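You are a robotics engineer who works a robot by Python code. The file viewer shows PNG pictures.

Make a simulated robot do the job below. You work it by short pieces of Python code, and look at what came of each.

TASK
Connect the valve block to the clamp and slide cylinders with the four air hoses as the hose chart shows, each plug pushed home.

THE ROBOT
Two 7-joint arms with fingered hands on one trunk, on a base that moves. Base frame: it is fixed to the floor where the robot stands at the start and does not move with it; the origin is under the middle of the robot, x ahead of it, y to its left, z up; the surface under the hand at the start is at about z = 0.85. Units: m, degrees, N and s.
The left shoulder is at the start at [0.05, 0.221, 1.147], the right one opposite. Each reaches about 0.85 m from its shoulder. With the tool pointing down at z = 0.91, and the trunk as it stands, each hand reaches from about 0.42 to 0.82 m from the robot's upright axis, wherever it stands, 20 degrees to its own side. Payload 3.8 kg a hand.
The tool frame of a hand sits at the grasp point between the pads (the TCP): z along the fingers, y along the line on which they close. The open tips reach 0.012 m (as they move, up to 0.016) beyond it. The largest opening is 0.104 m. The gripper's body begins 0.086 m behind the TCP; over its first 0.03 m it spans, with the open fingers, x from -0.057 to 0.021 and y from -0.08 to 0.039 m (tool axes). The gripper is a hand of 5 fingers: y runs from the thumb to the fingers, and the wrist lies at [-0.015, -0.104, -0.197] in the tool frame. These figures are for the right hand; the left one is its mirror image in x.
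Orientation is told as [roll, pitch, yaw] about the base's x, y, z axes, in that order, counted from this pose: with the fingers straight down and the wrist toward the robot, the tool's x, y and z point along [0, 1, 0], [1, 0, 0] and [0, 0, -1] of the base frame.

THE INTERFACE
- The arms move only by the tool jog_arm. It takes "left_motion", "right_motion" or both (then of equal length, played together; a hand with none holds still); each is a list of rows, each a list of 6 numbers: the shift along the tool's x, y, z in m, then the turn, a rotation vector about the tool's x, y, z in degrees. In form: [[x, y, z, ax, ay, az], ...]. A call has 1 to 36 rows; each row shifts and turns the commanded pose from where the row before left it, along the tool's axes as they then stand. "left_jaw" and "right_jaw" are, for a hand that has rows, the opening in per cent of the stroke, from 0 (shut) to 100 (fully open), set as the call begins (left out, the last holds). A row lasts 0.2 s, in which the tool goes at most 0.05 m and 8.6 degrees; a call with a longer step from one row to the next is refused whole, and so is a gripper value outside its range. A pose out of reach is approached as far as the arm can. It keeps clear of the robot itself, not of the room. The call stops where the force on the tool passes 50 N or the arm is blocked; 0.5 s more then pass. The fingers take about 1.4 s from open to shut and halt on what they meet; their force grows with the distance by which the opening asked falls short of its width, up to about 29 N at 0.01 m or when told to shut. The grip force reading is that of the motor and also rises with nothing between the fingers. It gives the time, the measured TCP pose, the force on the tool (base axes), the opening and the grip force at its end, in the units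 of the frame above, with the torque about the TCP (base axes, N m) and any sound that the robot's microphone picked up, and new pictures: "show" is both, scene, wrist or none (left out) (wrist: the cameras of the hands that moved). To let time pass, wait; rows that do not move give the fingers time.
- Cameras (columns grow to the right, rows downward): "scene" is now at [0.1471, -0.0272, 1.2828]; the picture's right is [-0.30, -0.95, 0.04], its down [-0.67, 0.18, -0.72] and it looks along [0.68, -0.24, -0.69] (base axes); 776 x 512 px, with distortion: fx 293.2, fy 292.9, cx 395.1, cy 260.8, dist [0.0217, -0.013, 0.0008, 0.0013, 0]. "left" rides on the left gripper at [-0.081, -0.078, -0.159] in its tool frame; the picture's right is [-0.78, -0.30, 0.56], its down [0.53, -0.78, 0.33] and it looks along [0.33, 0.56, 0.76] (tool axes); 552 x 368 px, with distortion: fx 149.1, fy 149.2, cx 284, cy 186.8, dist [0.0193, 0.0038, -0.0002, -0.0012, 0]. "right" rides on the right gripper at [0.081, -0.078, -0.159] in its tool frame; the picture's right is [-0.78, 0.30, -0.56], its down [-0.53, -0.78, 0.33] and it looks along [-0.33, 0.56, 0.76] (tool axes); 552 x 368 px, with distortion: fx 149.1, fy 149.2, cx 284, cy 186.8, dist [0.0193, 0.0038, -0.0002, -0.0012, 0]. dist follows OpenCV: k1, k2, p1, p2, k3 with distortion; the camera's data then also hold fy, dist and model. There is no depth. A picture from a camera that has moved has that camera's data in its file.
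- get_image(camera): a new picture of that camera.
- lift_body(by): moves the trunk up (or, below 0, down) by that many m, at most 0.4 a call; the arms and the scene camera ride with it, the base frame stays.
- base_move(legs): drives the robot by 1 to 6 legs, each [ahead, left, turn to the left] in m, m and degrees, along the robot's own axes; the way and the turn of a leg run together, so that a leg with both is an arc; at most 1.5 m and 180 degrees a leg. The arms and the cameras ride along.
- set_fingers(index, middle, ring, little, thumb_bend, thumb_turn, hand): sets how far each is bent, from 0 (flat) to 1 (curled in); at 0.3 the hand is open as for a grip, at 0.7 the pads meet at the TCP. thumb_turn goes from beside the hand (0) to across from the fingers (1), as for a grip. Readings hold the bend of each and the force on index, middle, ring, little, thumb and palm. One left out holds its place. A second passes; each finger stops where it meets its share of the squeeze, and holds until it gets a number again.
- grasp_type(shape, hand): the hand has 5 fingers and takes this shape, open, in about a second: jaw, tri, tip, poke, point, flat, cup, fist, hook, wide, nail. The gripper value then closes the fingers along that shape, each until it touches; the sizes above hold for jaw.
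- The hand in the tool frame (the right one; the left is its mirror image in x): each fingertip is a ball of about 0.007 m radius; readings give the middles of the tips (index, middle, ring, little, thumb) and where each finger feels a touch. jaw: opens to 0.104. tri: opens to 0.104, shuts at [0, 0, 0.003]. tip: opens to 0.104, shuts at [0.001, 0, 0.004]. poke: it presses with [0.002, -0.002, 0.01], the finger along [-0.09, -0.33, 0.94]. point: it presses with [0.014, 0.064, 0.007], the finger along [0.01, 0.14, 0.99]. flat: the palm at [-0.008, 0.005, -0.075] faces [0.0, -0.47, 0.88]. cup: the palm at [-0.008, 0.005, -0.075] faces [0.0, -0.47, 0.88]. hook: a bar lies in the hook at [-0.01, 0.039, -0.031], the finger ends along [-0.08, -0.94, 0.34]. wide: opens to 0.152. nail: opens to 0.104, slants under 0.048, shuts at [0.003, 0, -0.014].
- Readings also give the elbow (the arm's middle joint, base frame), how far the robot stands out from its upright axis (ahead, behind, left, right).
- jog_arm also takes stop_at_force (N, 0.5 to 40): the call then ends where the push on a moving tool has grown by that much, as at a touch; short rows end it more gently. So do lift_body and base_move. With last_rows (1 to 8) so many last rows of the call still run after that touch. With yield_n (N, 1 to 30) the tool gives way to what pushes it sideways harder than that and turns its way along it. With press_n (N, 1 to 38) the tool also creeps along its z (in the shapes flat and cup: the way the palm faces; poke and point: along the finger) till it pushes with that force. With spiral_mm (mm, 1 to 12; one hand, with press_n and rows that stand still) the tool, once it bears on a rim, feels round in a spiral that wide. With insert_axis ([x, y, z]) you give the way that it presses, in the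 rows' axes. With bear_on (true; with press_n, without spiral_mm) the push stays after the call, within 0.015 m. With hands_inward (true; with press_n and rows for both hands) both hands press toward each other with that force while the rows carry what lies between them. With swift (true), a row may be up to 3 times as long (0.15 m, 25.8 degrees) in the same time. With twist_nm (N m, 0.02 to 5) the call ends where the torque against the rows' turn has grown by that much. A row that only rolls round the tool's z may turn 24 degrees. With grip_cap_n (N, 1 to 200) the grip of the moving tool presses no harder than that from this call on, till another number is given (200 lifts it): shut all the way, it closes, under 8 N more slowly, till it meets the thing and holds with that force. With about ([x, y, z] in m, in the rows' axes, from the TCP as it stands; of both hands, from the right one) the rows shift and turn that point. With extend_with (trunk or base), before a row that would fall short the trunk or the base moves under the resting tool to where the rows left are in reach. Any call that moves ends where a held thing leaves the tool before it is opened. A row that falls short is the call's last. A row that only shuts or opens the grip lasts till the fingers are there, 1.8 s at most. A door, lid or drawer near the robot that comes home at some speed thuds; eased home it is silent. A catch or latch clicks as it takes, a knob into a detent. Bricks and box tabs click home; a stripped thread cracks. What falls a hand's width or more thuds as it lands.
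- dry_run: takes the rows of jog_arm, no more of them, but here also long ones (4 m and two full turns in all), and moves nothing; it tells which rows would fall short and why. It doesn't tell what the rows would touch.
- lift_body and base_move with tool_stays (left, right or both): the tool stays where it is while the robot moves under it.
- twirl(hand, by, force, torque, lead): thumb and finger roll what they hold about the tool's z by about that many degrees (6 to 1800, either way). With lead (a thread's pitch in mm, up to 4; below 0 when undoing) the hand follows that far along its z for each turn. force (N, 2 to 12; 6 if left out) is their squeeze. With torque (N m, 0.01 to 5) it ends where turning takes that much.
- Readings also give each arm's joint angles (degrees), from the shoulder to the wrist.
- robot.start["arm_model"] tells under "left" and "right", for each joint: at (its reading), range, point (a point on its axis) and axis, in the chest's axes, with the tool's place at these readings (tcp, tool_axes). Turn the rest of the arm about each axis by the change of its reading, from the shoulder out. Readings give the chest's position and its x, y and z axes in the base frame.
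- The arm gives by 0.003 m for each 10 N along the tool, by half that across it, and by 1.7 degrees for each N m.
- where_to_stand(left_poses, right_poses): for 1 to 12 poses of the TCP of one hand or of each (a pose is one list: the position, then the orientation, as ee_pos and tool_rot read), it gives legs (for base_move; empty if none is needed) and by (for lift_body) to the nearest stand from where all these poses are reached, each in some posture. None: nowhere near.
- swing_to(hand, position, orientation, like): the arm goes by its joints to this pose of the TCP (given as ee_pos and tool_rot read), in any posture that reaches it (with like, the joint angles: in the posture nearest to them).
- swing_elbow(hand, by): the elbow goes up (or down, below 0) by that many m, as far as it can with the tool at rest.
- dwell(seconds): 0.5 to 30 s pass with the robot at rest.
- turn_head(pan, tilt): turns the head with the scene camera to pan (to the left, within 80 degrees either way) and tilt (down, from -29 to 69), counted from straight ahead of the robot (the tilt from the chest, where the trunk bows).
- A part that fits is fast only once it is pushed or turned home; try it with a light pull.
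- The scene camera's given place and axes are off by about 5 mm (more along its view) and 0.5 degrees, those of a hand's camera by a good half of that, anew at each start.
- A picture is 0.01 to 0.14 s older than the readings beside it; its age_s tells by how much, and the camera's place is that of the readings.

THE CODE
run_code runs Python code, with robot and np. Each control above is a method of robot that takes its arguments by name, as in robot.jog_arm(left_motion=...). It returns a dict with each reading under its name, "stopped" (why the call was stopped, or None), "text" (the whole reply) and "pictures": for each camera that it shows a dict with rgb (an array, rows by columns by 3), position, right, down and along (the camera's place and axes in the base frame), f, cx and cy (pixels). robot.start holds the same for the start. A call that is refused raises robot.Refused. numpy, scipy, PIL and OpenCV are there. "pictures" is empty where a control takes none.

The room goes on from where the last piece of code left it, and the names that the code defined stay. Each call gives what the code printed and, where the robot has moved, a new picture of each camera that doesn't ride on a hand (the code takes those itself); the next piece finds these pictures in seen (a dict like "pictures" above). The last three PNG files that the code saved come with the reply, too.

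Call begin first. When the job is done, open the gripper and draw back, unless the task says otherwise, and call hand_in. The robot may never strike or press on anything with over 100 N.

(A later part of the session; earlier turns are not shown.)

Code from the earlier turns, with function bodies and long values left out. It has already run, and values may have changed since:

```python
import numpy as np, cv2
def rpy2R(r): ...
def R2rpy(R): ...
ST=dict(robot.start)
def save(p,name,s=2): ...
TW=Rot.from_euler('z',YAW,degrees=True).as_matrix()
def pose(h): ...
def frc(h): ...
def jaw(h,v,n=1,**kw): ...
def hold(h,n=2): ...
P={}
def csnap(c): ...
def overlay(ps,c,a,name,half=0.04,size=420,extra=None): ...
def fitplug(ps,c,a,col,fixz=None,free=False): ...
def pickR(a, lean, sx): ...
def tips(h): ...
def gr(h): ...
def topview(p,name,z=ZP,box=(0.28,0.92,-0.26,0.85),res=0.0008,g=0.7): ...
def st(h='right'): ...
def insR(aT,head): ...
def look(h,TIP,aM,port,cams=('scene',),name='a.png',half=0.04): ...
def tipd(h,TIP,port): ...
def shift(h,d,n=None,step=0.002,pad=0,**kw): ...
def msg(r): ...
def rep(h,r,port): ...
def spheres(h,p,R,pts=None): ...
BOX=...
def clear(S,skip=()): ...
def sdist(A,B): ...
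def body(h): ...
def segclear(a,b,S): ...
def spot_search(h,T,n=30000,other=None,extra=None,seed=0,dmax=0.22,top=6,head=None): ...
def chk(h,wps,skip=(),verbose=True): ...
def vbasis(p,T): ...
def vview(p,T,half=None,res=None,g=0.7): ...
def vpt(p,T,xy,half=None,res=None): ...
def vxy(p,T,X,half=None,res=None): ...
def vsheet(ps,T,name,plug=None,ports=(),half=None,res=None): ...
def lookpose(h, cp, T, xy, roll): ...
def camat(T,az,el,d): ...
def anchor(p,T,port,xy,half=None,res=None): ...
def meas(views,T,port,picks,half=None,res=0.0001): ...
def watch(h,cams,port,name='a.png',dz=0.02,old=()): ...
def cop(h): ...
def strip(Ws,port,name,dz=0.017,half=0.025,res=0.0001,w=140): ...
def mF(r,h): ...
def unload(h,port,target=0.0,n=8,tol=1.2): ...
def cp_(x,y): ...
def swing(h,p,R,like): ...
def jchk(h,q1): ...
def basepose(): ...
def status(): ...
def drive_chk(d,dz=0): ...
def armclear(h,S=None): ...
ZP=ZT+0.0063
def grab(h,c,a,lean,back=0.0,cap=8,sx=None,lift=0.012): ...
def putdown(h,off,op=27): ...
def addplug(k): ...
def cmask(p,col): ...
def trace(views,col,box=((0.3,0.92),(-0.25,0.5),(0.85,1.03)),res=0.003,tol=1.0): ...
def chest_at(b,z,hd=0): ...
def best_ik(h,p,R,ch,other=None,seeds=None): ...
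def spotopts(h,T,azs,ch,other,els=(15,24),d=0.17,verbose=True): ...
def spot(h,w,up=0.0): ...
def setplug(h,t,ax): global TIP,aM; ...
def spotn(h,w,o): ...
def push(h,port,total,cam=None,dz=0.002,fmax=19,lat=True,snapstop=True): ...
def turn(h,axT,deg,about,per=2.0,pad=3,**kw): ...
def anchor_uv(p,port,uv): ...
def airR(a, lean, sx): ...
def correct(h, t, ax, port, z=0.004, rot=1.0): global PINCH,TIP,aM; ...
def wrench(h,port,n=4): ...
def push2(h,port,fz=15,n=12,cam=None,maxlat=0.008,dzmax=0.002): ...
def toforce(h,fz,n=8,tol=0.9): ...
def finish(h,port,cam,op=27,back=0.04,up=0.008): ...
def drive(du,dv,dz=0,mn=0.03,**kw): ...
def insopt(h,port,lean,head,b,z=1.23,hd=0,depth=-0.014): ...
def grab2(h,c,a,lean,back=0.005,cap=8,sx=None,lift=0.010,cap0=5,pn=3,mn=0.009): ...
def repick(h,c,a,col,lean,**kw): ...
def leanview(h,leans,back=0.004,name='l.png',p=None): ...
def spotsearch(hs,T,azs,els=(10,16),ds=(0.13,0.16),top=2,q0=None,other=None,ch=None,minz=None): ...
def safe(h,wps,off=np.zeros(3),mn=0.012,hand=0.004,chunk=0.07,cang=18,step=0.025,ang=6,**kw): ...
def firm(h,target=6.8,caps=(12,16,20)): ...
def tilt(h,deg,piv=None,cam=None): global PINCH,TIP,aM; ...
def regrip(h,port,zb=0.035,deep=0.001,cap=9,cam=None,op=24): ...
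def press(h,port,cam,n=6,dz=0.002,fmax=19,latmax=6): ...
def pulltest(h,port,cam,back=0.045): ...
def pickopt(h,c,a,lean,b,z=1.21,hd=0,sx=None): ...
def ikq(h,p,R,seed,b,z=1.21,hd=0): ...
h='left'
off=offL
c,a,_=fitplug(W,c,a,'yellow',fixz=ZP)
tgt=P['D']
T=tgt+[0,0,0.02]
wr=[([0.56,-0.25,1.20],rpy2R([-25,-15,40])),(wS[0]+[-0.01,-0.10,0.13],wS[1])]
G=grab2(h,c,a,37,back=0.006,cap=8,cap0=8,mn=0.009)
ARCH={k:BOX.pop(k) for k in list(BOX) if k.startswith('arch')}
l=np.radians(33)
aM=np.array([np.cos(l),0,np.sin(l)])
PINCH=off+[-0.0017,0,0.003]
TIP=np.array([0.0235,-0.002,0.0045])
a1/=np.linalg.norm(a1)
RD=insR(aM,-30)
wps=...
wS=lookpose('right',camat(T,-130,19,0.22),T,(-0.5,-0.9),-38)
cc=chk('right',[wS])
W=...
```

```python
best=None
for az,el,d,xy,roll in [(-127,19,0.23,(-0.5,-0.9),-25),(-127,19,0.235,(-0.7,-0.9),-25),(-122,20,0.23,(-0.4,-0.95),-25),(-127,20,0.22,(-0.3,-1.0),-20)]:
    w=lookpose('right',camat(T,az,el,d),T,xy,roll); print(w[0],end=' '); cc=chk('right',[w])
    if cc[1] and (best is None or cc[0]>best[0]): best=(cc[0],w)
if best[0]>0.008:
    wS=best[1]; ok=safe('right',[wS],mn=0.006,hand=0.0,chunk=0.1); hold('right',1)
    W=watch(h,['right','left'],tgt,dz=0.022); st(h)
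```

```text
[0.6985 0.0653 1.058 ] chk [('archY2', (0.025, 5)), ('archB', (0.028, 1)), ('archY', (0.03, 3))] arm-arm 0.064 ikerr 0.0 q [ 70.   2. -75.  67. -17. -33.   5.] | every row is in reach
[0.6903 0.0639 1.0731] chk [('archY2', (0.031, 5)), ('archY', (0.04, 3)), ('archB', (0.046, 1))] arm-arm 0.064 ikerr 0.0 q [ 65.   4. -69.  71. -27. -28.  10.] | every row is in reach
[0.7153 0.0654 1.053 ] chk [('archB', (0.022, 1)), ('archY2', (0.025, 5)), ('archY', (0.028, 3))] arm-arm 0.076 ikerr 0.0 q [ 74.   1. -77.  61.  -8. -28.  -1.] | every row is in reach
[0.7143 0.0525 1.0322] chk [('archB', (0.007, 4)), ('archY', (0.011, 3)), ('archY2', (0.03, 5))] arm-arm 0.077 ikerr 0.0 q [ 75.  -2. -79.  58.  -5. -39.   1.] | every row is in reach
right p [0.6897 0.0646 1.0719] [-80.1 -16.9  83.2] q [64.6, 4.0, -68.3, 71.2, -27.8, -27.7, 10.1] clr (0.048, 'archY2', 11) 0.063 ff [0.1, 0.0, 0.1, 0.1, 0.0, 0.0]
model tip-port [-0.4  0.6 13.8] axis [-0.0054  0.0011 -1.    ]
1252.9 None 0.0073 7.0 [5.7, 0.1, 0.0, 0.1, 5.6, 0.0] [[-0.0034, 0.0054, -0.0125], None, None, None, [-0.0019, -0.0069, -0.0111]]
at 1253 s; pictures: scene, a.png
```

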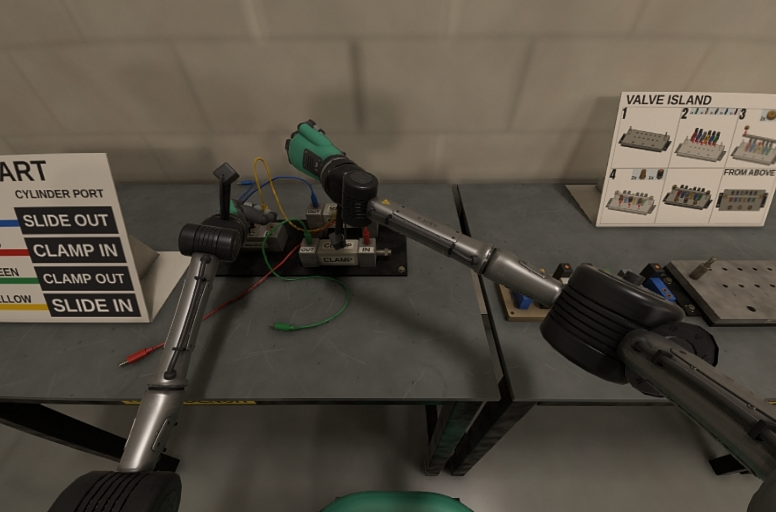

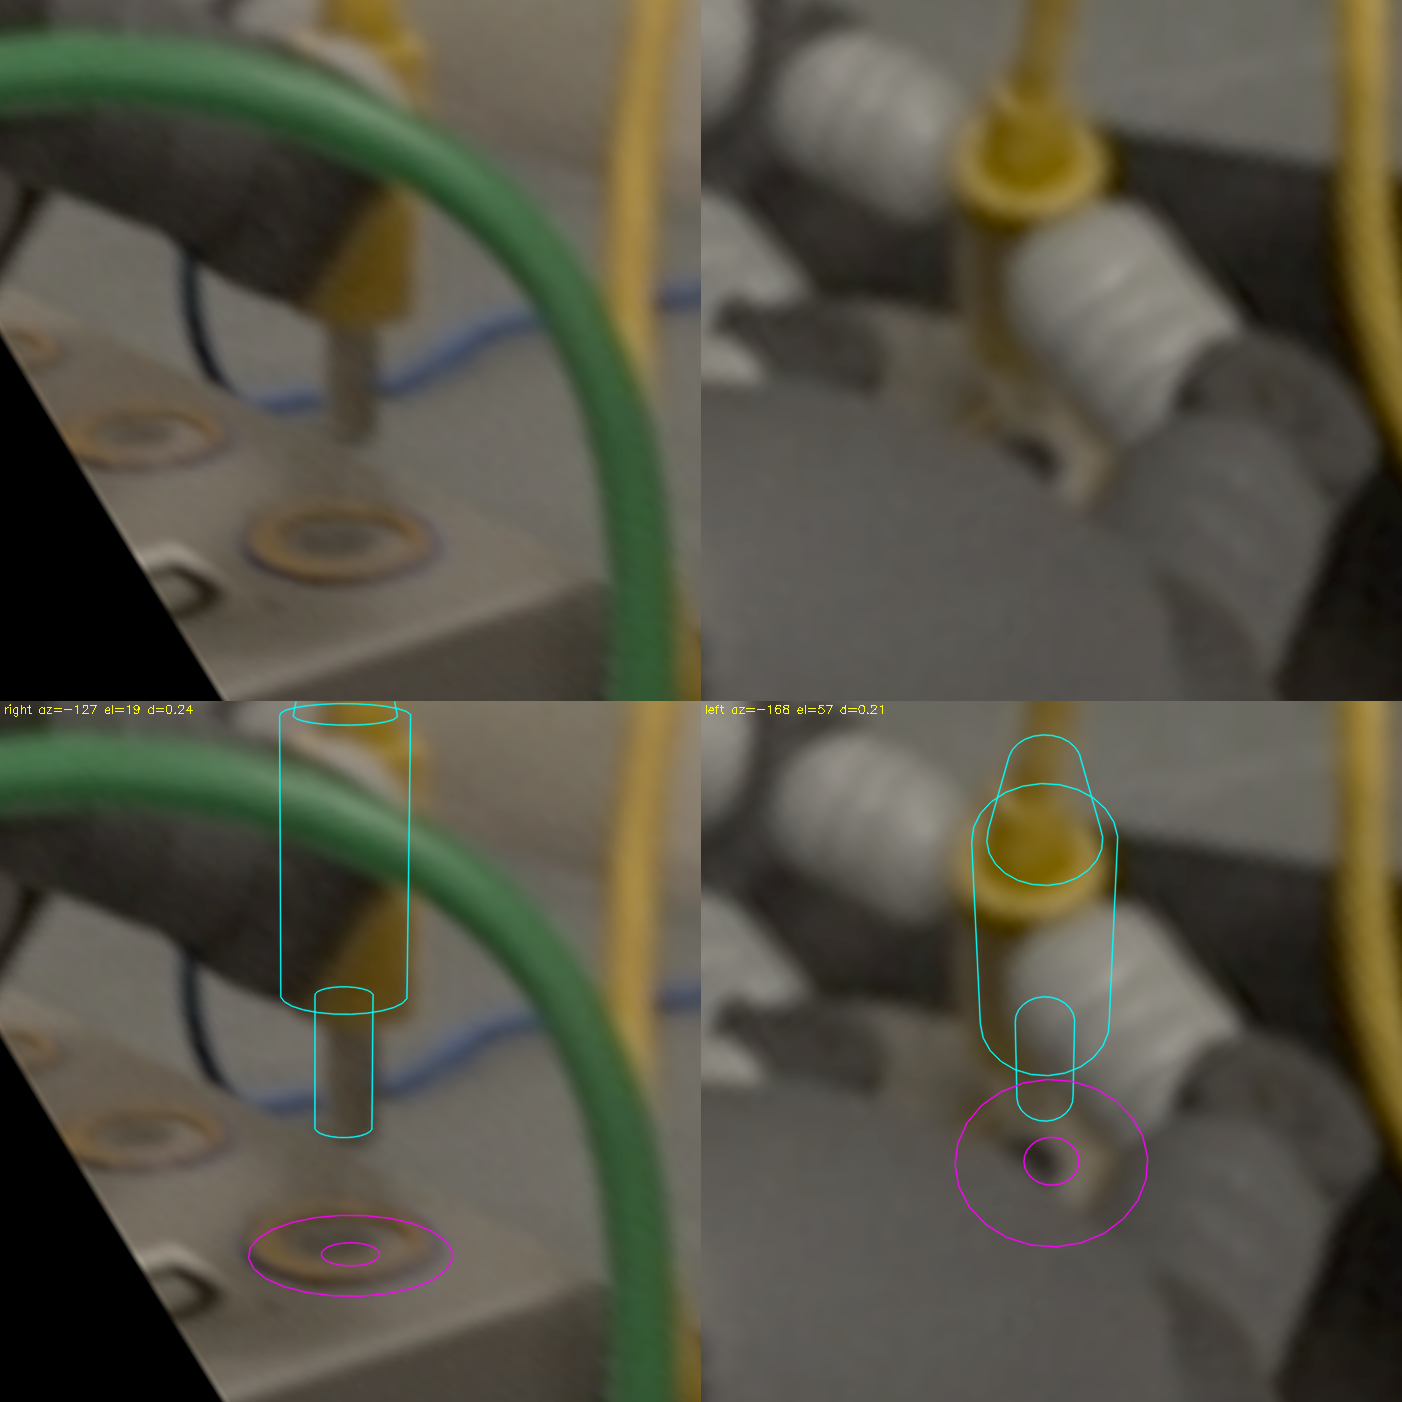

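```python
t=tgt+np.array([2.1,0.6,11.0])*1e-3; ax=np.array([-0.7,0.3,-41]); ax/=np.linalg.norm(ax)
correct(h,t,ax,tgt,z=0.003); st(h)
W=watch(h,['right','left'],tgt,dz=0.02)
```

```text
TIP [ 0.0246 -0.0007  0.0079] aM [ 0.8458 -0.0005  0.5335] lean 32.2
1254.1 None 0.0073 7.2 [5.7, 0.0, 0.0, 0.1, 5.5, 0.0] [[-0.0028, 0.0047, -0.0119], None, None, None, [-0.0006, -0.0068, -0.0105]]
model tip-port [0.1 1.2 2.1] axis [-0.0008  0.004  -1.    ]
at 1254 s; pictures: scene, a.png
```

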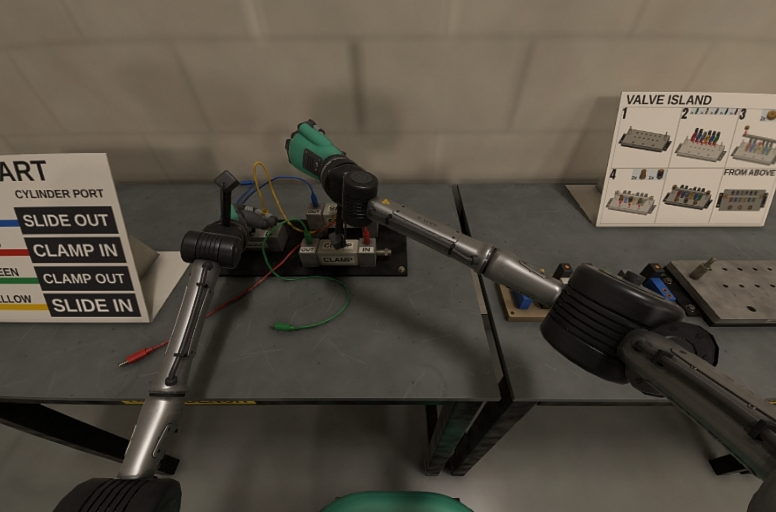

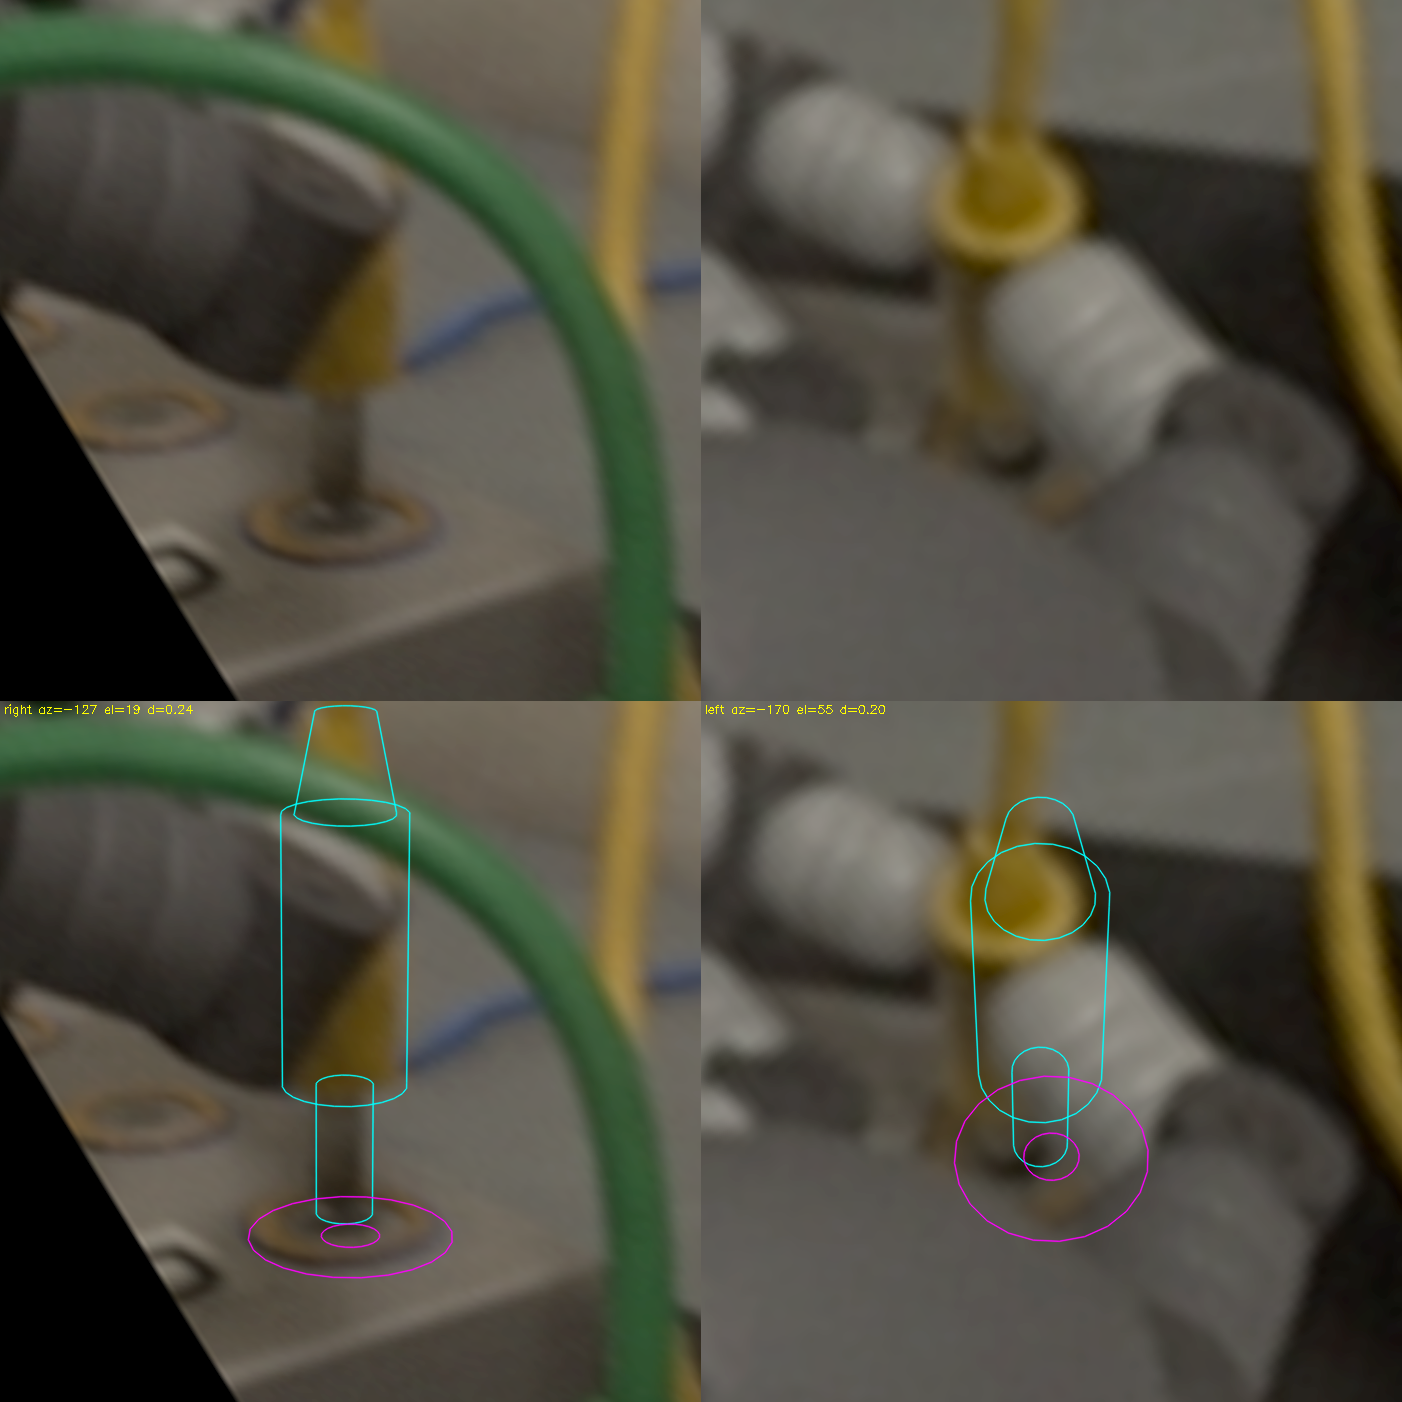

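```python
ARCH={k:BOX.pop(k) for k in list(BOX) if k.startswith('arch')}
r=shift(h,[-0.0003,-0.0006,-0.0055],step=0.001,pad=2); rep(h,r,tgt); Ws=[csnap('right')]
jaw(h,0,1,grip_cap_n=9)
W2,res=push(h,tgt,0.004,cam='right',dz=0.002,fmax=6); Ws+=W2
strip(Ws,tgt,'s.png'); print(list(clear(body(h)[1:11]).items())[:2]); st(h)
```

```text
1256.4 tip [ 0.2  0.3 -2.9] F [-0.   0.2  1.2] open 0.0074 ff [5.9, 0.1, 0.1, 0.0, 5.9, 0.1] 
1258.6 tip [-0.2  1.3 -4.9] F [ 0.3 -0.1  3.4] open 0.0075 ff [9.3, 0.0, 0.0, 0.0, 9.4, 0.0] 
1260.1 tip [-0.8  0.5 -6.2] F [0.1 0.  3.1] open 0.0076 ff [9.7, 0.1, 0.0, 0.1, 9.4, 0.0] 
end 4.0
[('valve', (-0.002, 6)), ('plate', (0.043, 6))]
1260.1 None 0.0076 9.5 [9.7, 0.1, 0.0, 0.1, 9.4, 0.0] [[-0.0009, 0.0043, -0.0098], None, None, None, [-0.001, -0.0084, -0.0103]]
at 1260 s; pictures: scene, s.png
```

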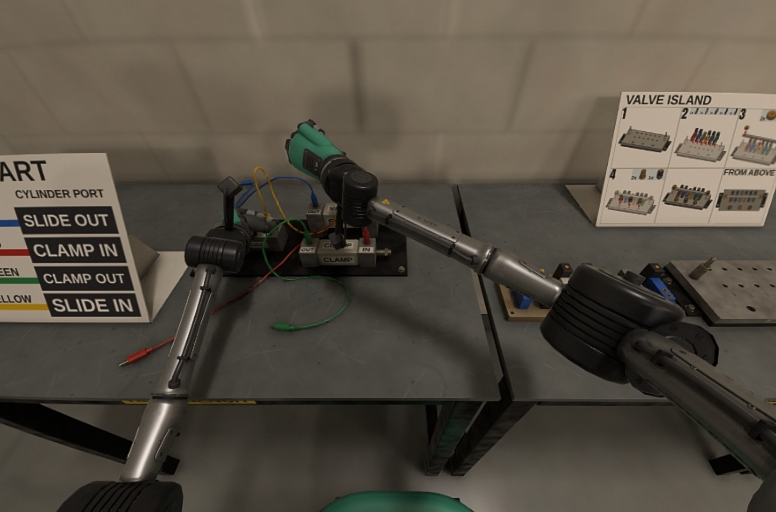

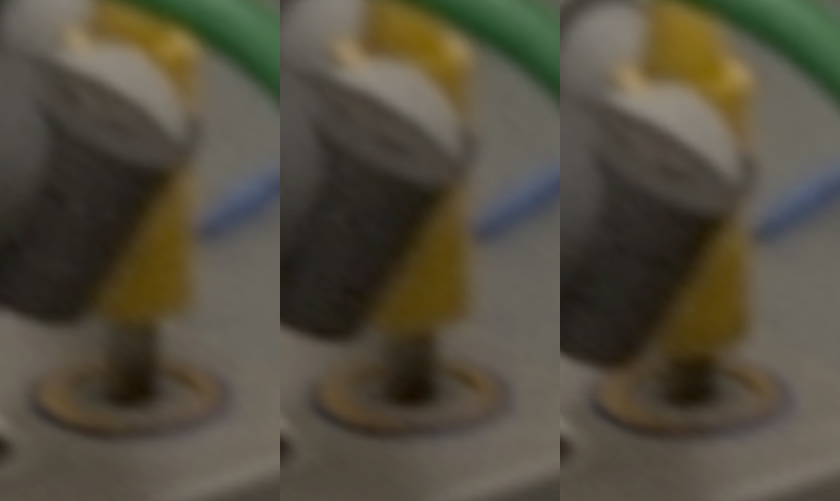

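```python
if tilt(h,13):
    W0=csnap('right'); st(h)
    jaw(h,0,1,grip_cap_n=11)
    Ws,res=push2(h,tgt,fz=9,n=2,cam='right',dzmax=0.0025)
    strip([W0]+Ws,tgt,'s.png'); st(h)
```

```text
arm-arm 0.034 [('valve', (0.039, 0)), ('plugCO', (0.076, 1))] [('valve', (0.01, 6)), ('clamp', (0.047, 2))]
1262.4 tip [ 0.4 -0.9 -9.1] F [0.4 0.3 1.9] open 0.0071 ff [5.4, 0.0, 0.0, 0.0, 4.6, 0.0] 
1262.4 None 0.0071 3.7 [5.4, 0.0, 0.0, 0.0, 4.6, 0.0] [[-0.0013, 0.0043, -0.0097], None, None, None, [-0.0016, -0.007, -0.0109]]
1265.4 tip [-0.1  1.5 -9.5] F [ 0.3 -0.1  4.4] Mj [0.02 0.02] lat [-0.6  0.4] ff [10.3, 0.1, 0.0, 0.0, 9.6, 0.0]  
1267.5 tip [ -0.6   0.3 -10.7] F [0.2 1.  5.9] Mj [-0.01  0.02] lat [-0.1  0. ] ff [10.5, 0.1, 0.1, 0.0, 9.7, 0.0]  
end
1267.5 None 0.0076 11.0 [10.5, 0.1, 0.1, 0.0, 9.7, 0.0] [[-0.0014, 0.0042, -0.0103], None, None, None, [-0.0019, -0.0084, -0.0094]]
at 1268 s; pictures: scene, s.png
```

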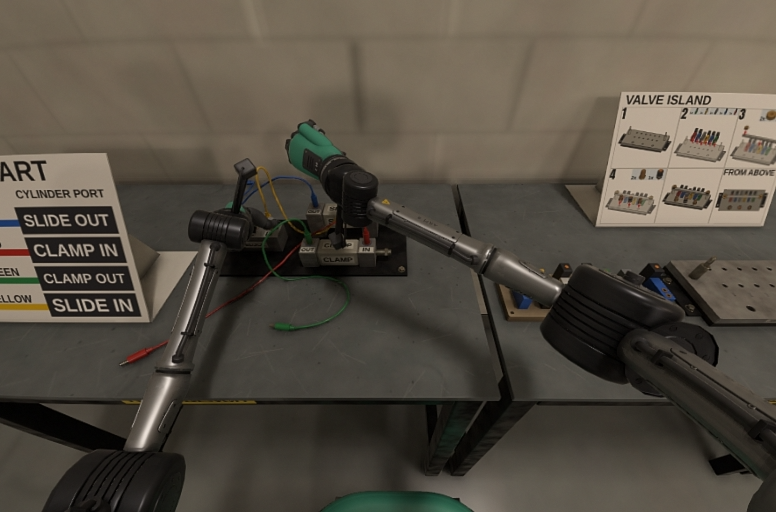

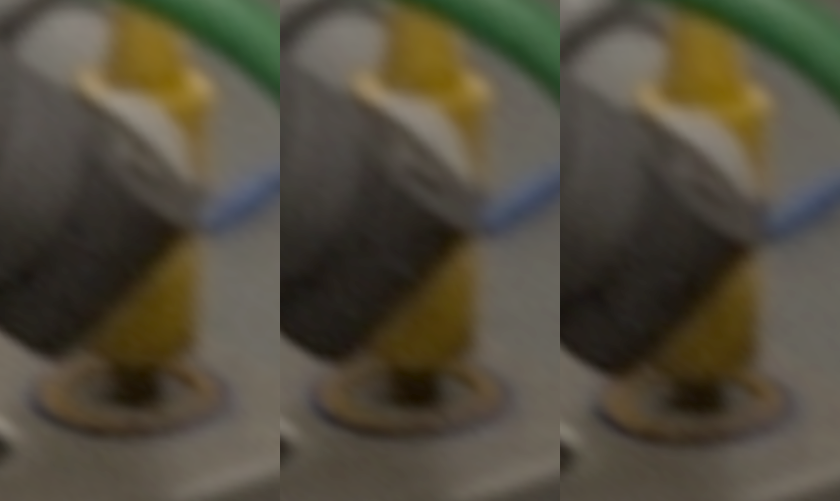

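```python
def shoulder(h,port,up=0.016,fwd=0.0005,op=22,ref=None):
    if ref is None:
        ms=[]
        for i in range(2): hold(h,1); ms.append(tips(h)[[0,4]].mean(0))
        ref=np.mean(ms,0)-port
    print('ref',np.round(ref*1000,1))
    jaw(h,op); sx=1 if h=='right' else -1; mid=np.array([0.0035*sx,-0.0015,-0.0143]); ms=[]
    for i in range(2): hold(h,1); p,R=pose(h); ms.append(p+R@mid)
    hd=R[:,2]*[1,1,0]; hd/=np.linalg.norm(hd)
    d=port+ref+[0,0,up]+hd*fwd-np.mean(ms,0); print('move',np.round(d*1000,1))
    shift(h,d,step=0.004,pad=2)
    jaw(h,0,4,grip_cap_n=8); st(h); print(np.round(frc(h),1),np.round((tips(h)[[0,4]].mean(0)-port)*1000,1))
    return ref
ref=shoulder(h,tgt)
W=watch(h,['right','left'],tgt,dz=0.025)
```

```text
ref [-4.1  0.9 24.6]
move [-0.1 -0.6 15.4]
1274.5 None 0.0061 7.9 [7.6, 0.0, 0.0, 0.0, 6.8, 0.0] [[0.0016, 0.0038, -0.0065], None, None, None, [0.0003, -0.0088, -0.0068]]
[-0.2  0.3  0.8] [-4.5 -0.5 37.3]
model tip-port [-0.8 -0.5  1.9] axis [-0.0011  0.0001 -1.    ]
at 1275 s; pictures: scene, a.png
```

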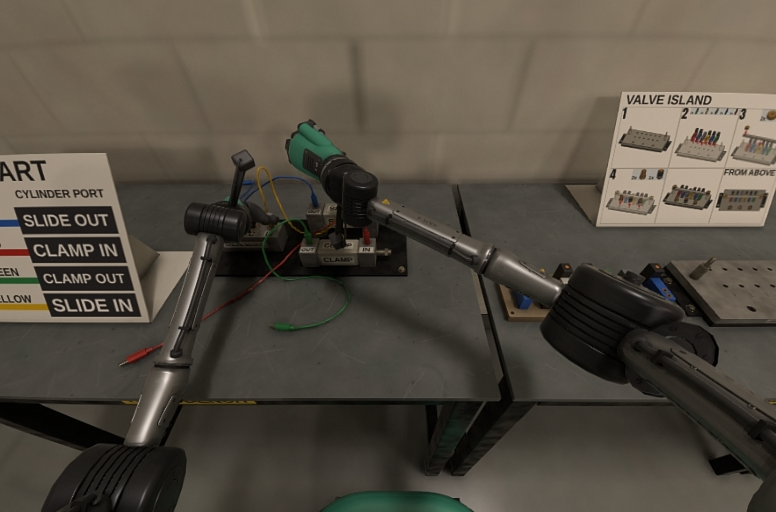

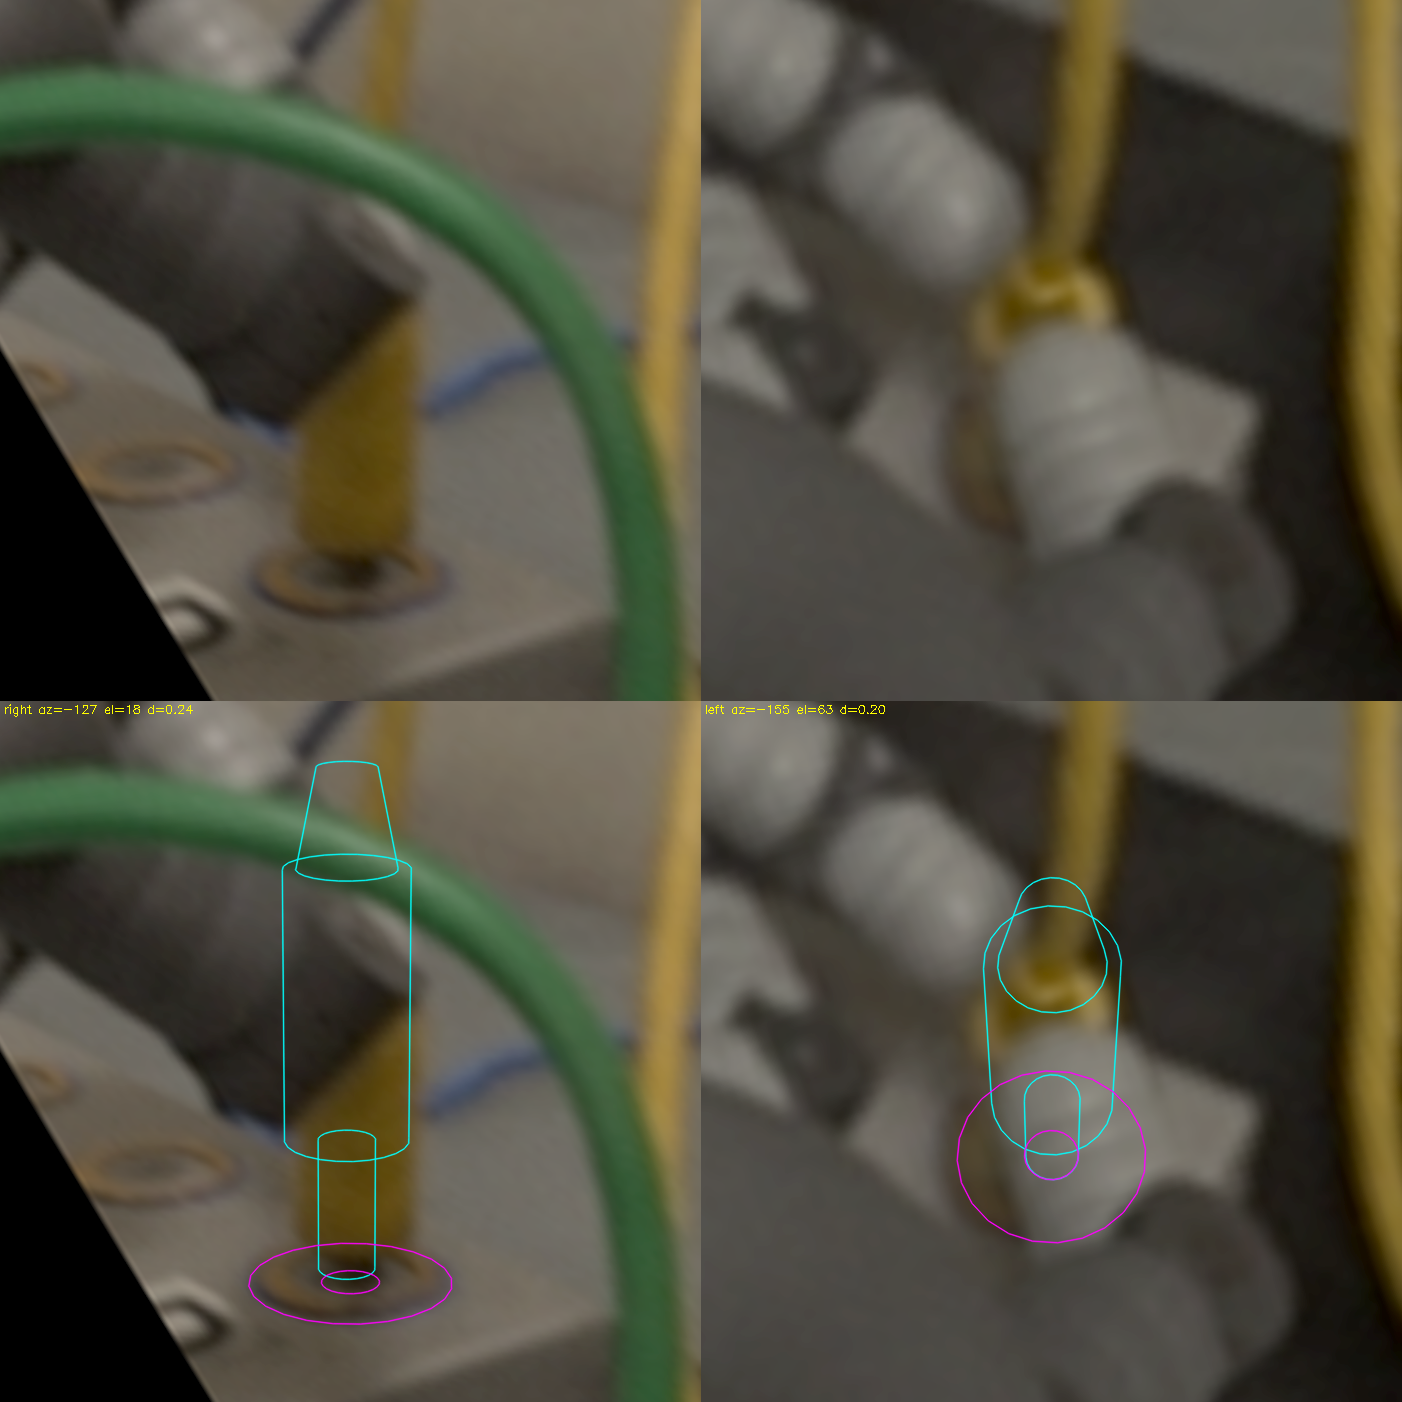

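```python
jaw(h,18); shift(h,[0.0006,-0.0003,0.0045],step=0.003,pad=1)
jaw(h,0,4,grip_cap_n=8); st(h); print(np.round(frc(h),1),np.round((tips(h)[[0,4]].mean(0)-tgt)*1000,1))
Ws=[csnap('right')]; L=[csnap('left')]
if 0.0012<ST[h+'_opening']<0.0048:
    W2,res=press(h,tgt,'right',n=4,dz=0.0025,fmax=11); Ws+=W2; L.append(csnap('left'))
strip(Ws,tgt,'s.png',dz=0.02); strip(L,tgt,'l.png',dz=0.03,w=200)
```

```text
1279.0 None 0.001 8.3 [8.5, 0.0, 0.0, 0.1, 7.3, 0.0] [[0.0008, 0.0016, -0.0065], None, None, None, [0.0012, -0.0063, -0.0074]]
[0.6 1.2 1.4] [-2.6 -1.  41. ]
at 1279 s; pictures: scene, s.png, l.png
```

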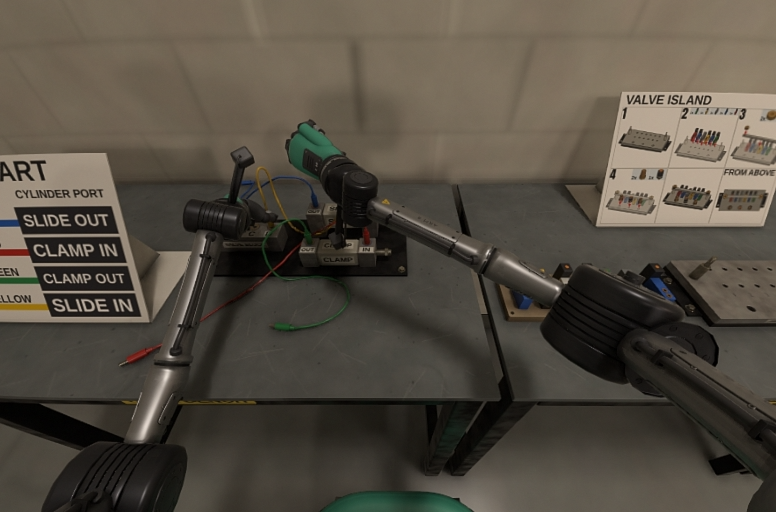

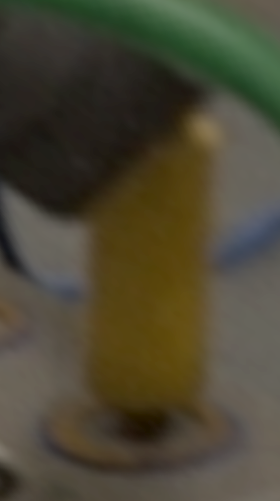

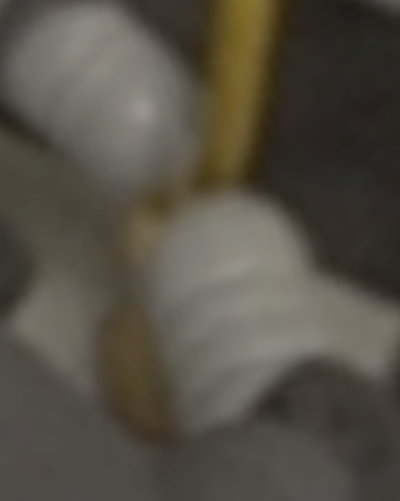

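```python
def press(h,port,cam,n=6,dz=0.002,fmax=19,latmax=6,null=True):
    Ws=[]; res='end'; l=np.zeros(2); F=np.zeros(3)
    for i in range(n):
        d_=dz if F[2]<10 else (dz*0.7 if F[2]<15 else dz*0.3)
        r=shift(h,[l[0],l[1],-d_],step=0.001,pad=2); tx=r['text']; Fs=[];Ms=[]
        for k in range(2):
            r=hold(h,1); tx+=r['text']; Fs.append(frc(h)); Ms.append(TW.T@np.array(r[h+'_moment']))
        F=np.mean(Fs,0); p,R=pose(h); Mj=np.mean(Ms,0)-np.cross(port+[0,0,-0.004]-p,F)
        print(r['time'],'F',np.round(F,1),'Mj',np.round(Mj[:2],2),'open',r[h+'_opening'],'ff',r[h+'_finger forces'],'balls',np.round((tips(h)[[0,4]].mean(0)-port)*1000,1),'SNAP' if 'snap' in tx else '')
        l=np.clip(-np.cross([0,0,1],Mj)[:2]/0.025*0.0004,-0.001,0.001) if (null and np.linalg.norm(Mj[:2])>0.05 and F[2]>5) else np.zeros(2)
        if cam: Ws.append(csnap(cam))
        if 'snap' in tx: res='snap'; break
        if F[2]>fmax: res='force'; break
        if np.linalg.norm(F[:2])>latmax: res='lateral'; break
        if max(r[h+'_finger forces'][0],r[h+'_finger forces'][4])<1.5: res='lost'; break
        if max(r[h+'_finger forces'][1:4]+r[h+'_finger forces'][5:])>3: res='finger'; break
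    print(res); return Ws,res
shift(h,[0.0008,-0.0002,0])
Ws,res=press(h,tgt,'right',n=7,dz=0.0025)
strip(Ws,tgt,'s.png',dz=0.02,w=110); strip([csnap('left')],tgt,'l.png',dz=0.03,w=200)
```

```text
1281.0 F [-0.4 -0.1  5.6] Mj [-0.03 -0.01] open 0.0011 ff [9.5, 0.0, 0.0, 0.0, 8.8, 0.0] balls [-2.5 -1.1 40.8] 
1282.7 F [0.2 0.2 8.2] Mj [-0.03 -0.01] open 0.0018 ff [10.9, 0.0, 0.0, 0.0, 9.6, 0.0] balls [-1.5 -0.6 41.5] 
1284.4 F [-0.6  1.7  9.3] Mj [-0.08  0.  ] open 0.0019 ff [12.2, 0.0, 0.0, 0.0, 10.1, 0.1] balls [-3.2 -1.4 40.4] 
1286.2 F [-0.8  1.9 10.1] Mj [-0.11 -0.  ] open 0.0022 ff [13.3, 0.0, 0.0, 0.0, 11.6, 0.1] balls [-3.7 -0.1 40.4] 
1287.9 F [-1.7  0.9 13. ] Mj [-0.06 -0.06] open 0.0024 ff [13.8, 0.0, 0.0, 0.1, 13.5, 0.1] balls [-3.8  0.6 40. ] 
1289.6 F [-1.5  0.3 13.4] Mj [-0.01 -0.04] open 0.0027 ff [13.4, 0.0, 0.1, 0.0, 14.5, 0.0] balls [-2.9  1.  38.4] 
1291.2 F [-0.7  1.  10.8] Mj [-0.06 -0.  ] open 0.0028 ff [12.8, 0.1, 0.0, 0.1, 12.7, 0.1] balls [-4.2  0.7 34.6] SNAP
snap
at 1291 s; pictures: scene, s.png, l.png
```

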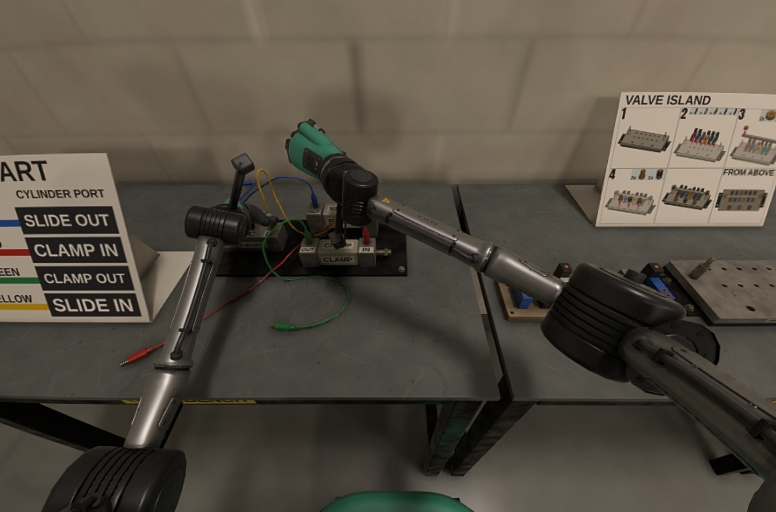

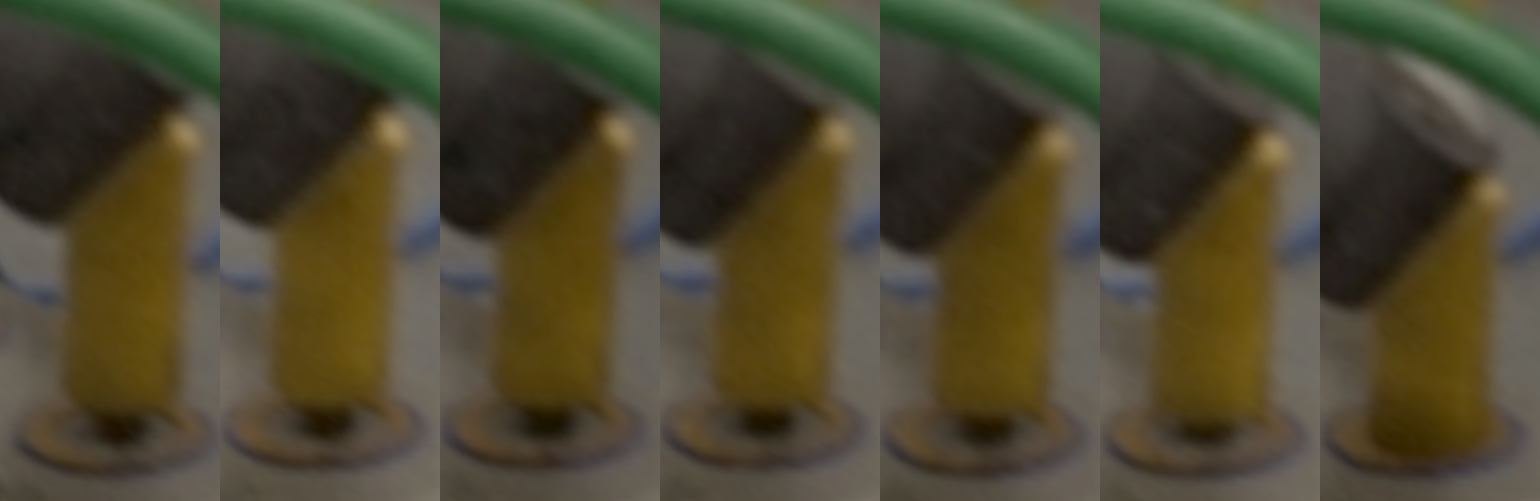

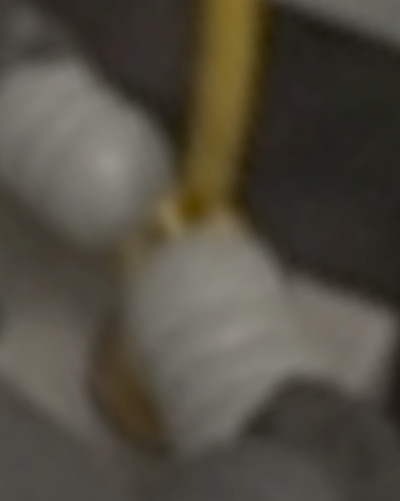

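```python
Ws=pulltest(h,tgt+[-0.0022,0,0.001],'right'); addplug('D'); strip(Ws,tgt,'s.png',dz=0.02); status()
```

```text
toforce 1.0 [-2.   1.3  1.3] 0.0012
1301.3 None 0.0066 9.3 [8.4, 0.0, 0.1, 0.1, 6.5, 0.0] [[-0.0032, 0.0051, -0.0077], None, None, None, [-0.0038, -0.0077, -0.0103]]
toforce -3.0 [-0.9  0.3 -3.2] 0.0061
toforce 1.0 [0.1 1.7 0.2] 0.0062
1309.7 tip [-26.1  15.6  23.6] F [-0.2 -0.4  0. ] open 0.025 ff [0.0, 0.1, 0.1, 0.0, 0.0, 0.0] 
base (array([ 0.0027, -0.0759]), -0.7000000000000028) chest [-0.0007 -0.0774  1.208 ] [-0.281, 0.176]
left [0.6236 0.2164 0.9526] [-45.   0.  60.] [19.8, 15.9, -0.2, 105.7, -2.2, -68.1, 80.0] [('plugD', (0.013, 0)), ('valve', (0.042, 0)), ('plugCO', (0.064, 3))]
right [0.6898 0.0635 1.0728] [-80. -17.  83.] [65.1, 4.2, -68.6, 71.5, -26.4, -28.0, 9.6] [('plugCI', (0.078, 15)), ('clamp', (0.086, 15)), ('plugSI', (0.089, 3))]
arm-arm 0.066
at 1310 s; pictures: scene, s.png
```

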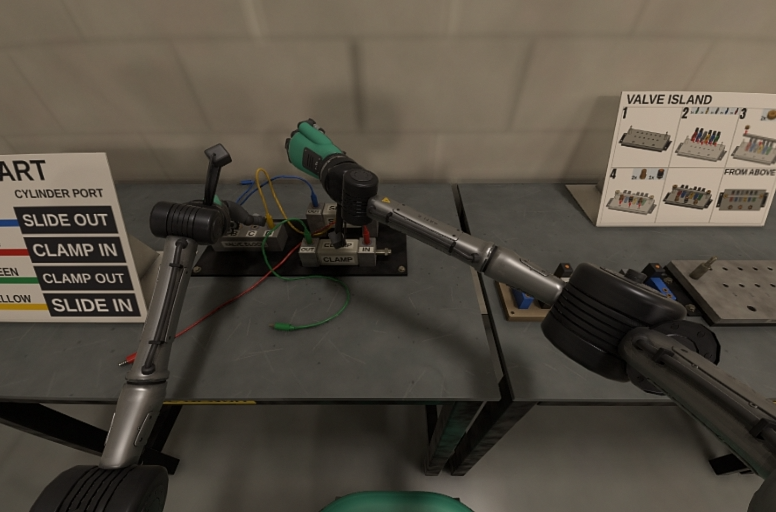

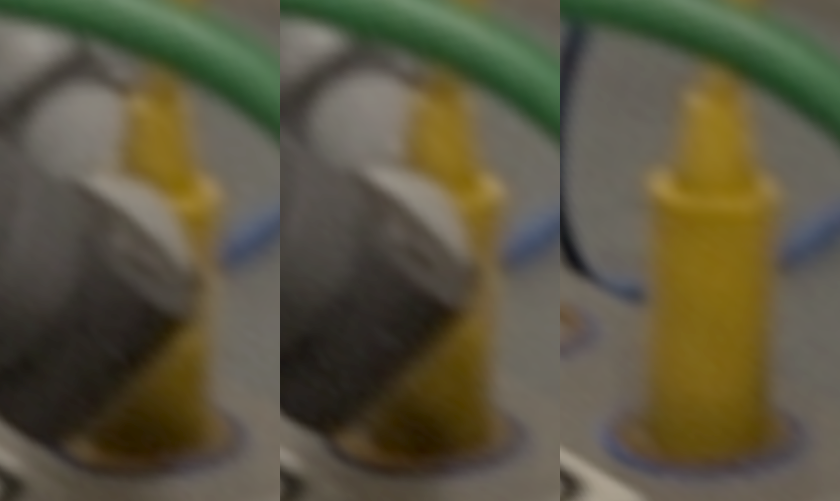

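```python
p,R=pose('right'); ok=safe('right',[(p+[-0.005,-0.06,0.12],R)],mn=0.01)
for head in (-28,-33,-38,-43):
    for lean,dep in ((31,-0.003),(44,-0.012)):
        _,hc,p_,R_=insopt('left',P['C'],lean,head,(0,-0.08),1.21,depth=dep); S=spheres('left',p_,R_); cl=clear(S[1:])
        print(head,lean,cl['plugD'],cl['valve'],cl['chart'],cl['plugCO'])
p,R=pose(h)
ok=safe(h,[(p-R[:,2]*0.05+[0,0,0.02],None),([0.50,0.22,1.03],rpy2R([-20,0,30])),([0.43,0.16,0.97],rpy2R([5,0,0]))],hand=0.0)
S0=csnap('scene'); topview(S0,'t.png',box=(0.26,0.93,-0.3,0.55))
```

```text
right p [0.6851 0.0026 1.1936] [-79.6 -16.8  83.1] q [79.7, 17.7, -70.5, 86.5, 1.1, -34.2, -1.7] clr (0.16, 'other', 20) 0.138 ff [0.0, 0.0, 0.0, 0.0, 0.0, 0.1]
-28 31 (0.006, 1) (-0.003, 6) (0.09, 12) (0.083, 2)
-28 44 (0.005, 1) (0.001, 6) (0.095, 10) (0.083, 2)
-33 31 (0.008, 1) (-0.003, 6) (0.077, 12) (0.085, 2)
-33 44 (0.007, 1) (0.0, 6) (0.086, 12) (0.085, 2)
-38 31 (0.009, 1) (-0.004, 6) (0.064, 12) (0.087, 2)
-38 44 (0.009, 1) (-0.0, 6) (0.074, 12) (0.087, 2)
-43 31 (0.011, 1) (-0.004, 6) (0.051, 12) (0.09, 2)
-43 44 (0.011, 1) (-0.0, 6) (0.063, 12) (0.089, 2)
left p [0.4303 0.1603 0.9707] [ 5.3 -0.1 -0.1] q [15.0, 42.4, -9.9, 136.3, 27.4, -98.2, 32.0] clr (0.155, 'table', 20) 0.128 ff [0.0, 0.1, 0.0, 0.0, 0.0, 0.0]
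at 1319 s; pictures: scene, t.png
```

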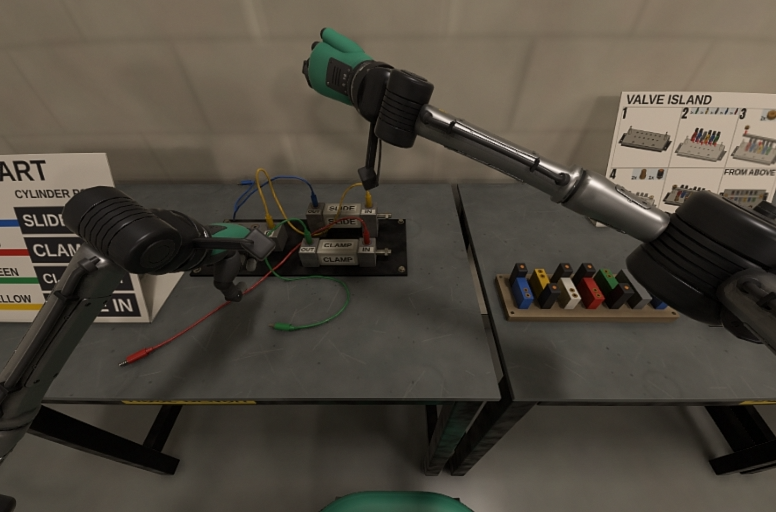

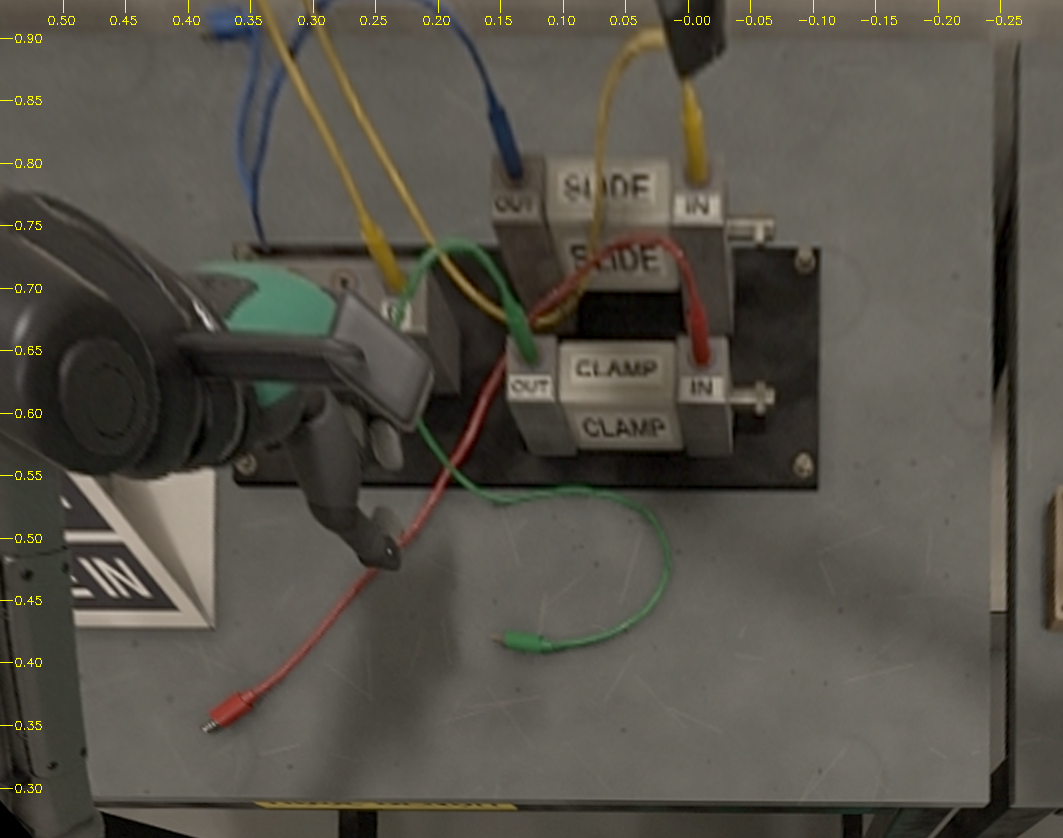

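```python
c,a,_=fitplug([S0],np.array([0.417,0.13,ZP]),[0.1,1,0],'green',fixz=ZP); print(c,a)
jaw(h,26)
wps=[(c+[0,0.005,0.08],pickR(a,22,1)),(c+[0,0,0.045],pickR(a,36,1))]
chk(h,wps+[(c,pickR(a,37,1))])
ok=safe(h,wps,off); hold(h)
W=[S0,csnap('left')]
c,a,_=fitplug(W,c,a,'green',fixz=ZP); print(c,a); overlay(W,c,a,'o.png')
```

```text
[0.4173 0.1303 0.8563] [0.1455 0.9894 0.    ]
chk [('table', (-0.002, 0)), ('plate', (0.071, 4)), ('clamp', (0.1, 4))] arm-arm 0.13 ikerr 0.0 q [ 19.  40. -49. 127. -13. -98.  30.] | every row is in reach
left p [0.4183 0.1302 0.8984] [35.9 -0.2 -8.2] q [19.4, 41.4, -43.5, 130.9, -9.2, -99.9, 26.8] clr (0.086, 'table', 11) 0.144 ff [0.1, 0.0, 0.0, 0.0, 0.1, 0.0]
[0.4175 0.1305 0.8563] [0.0819 0.9966 0.    ]
at 1323 s; pictures: scene, o.png
```

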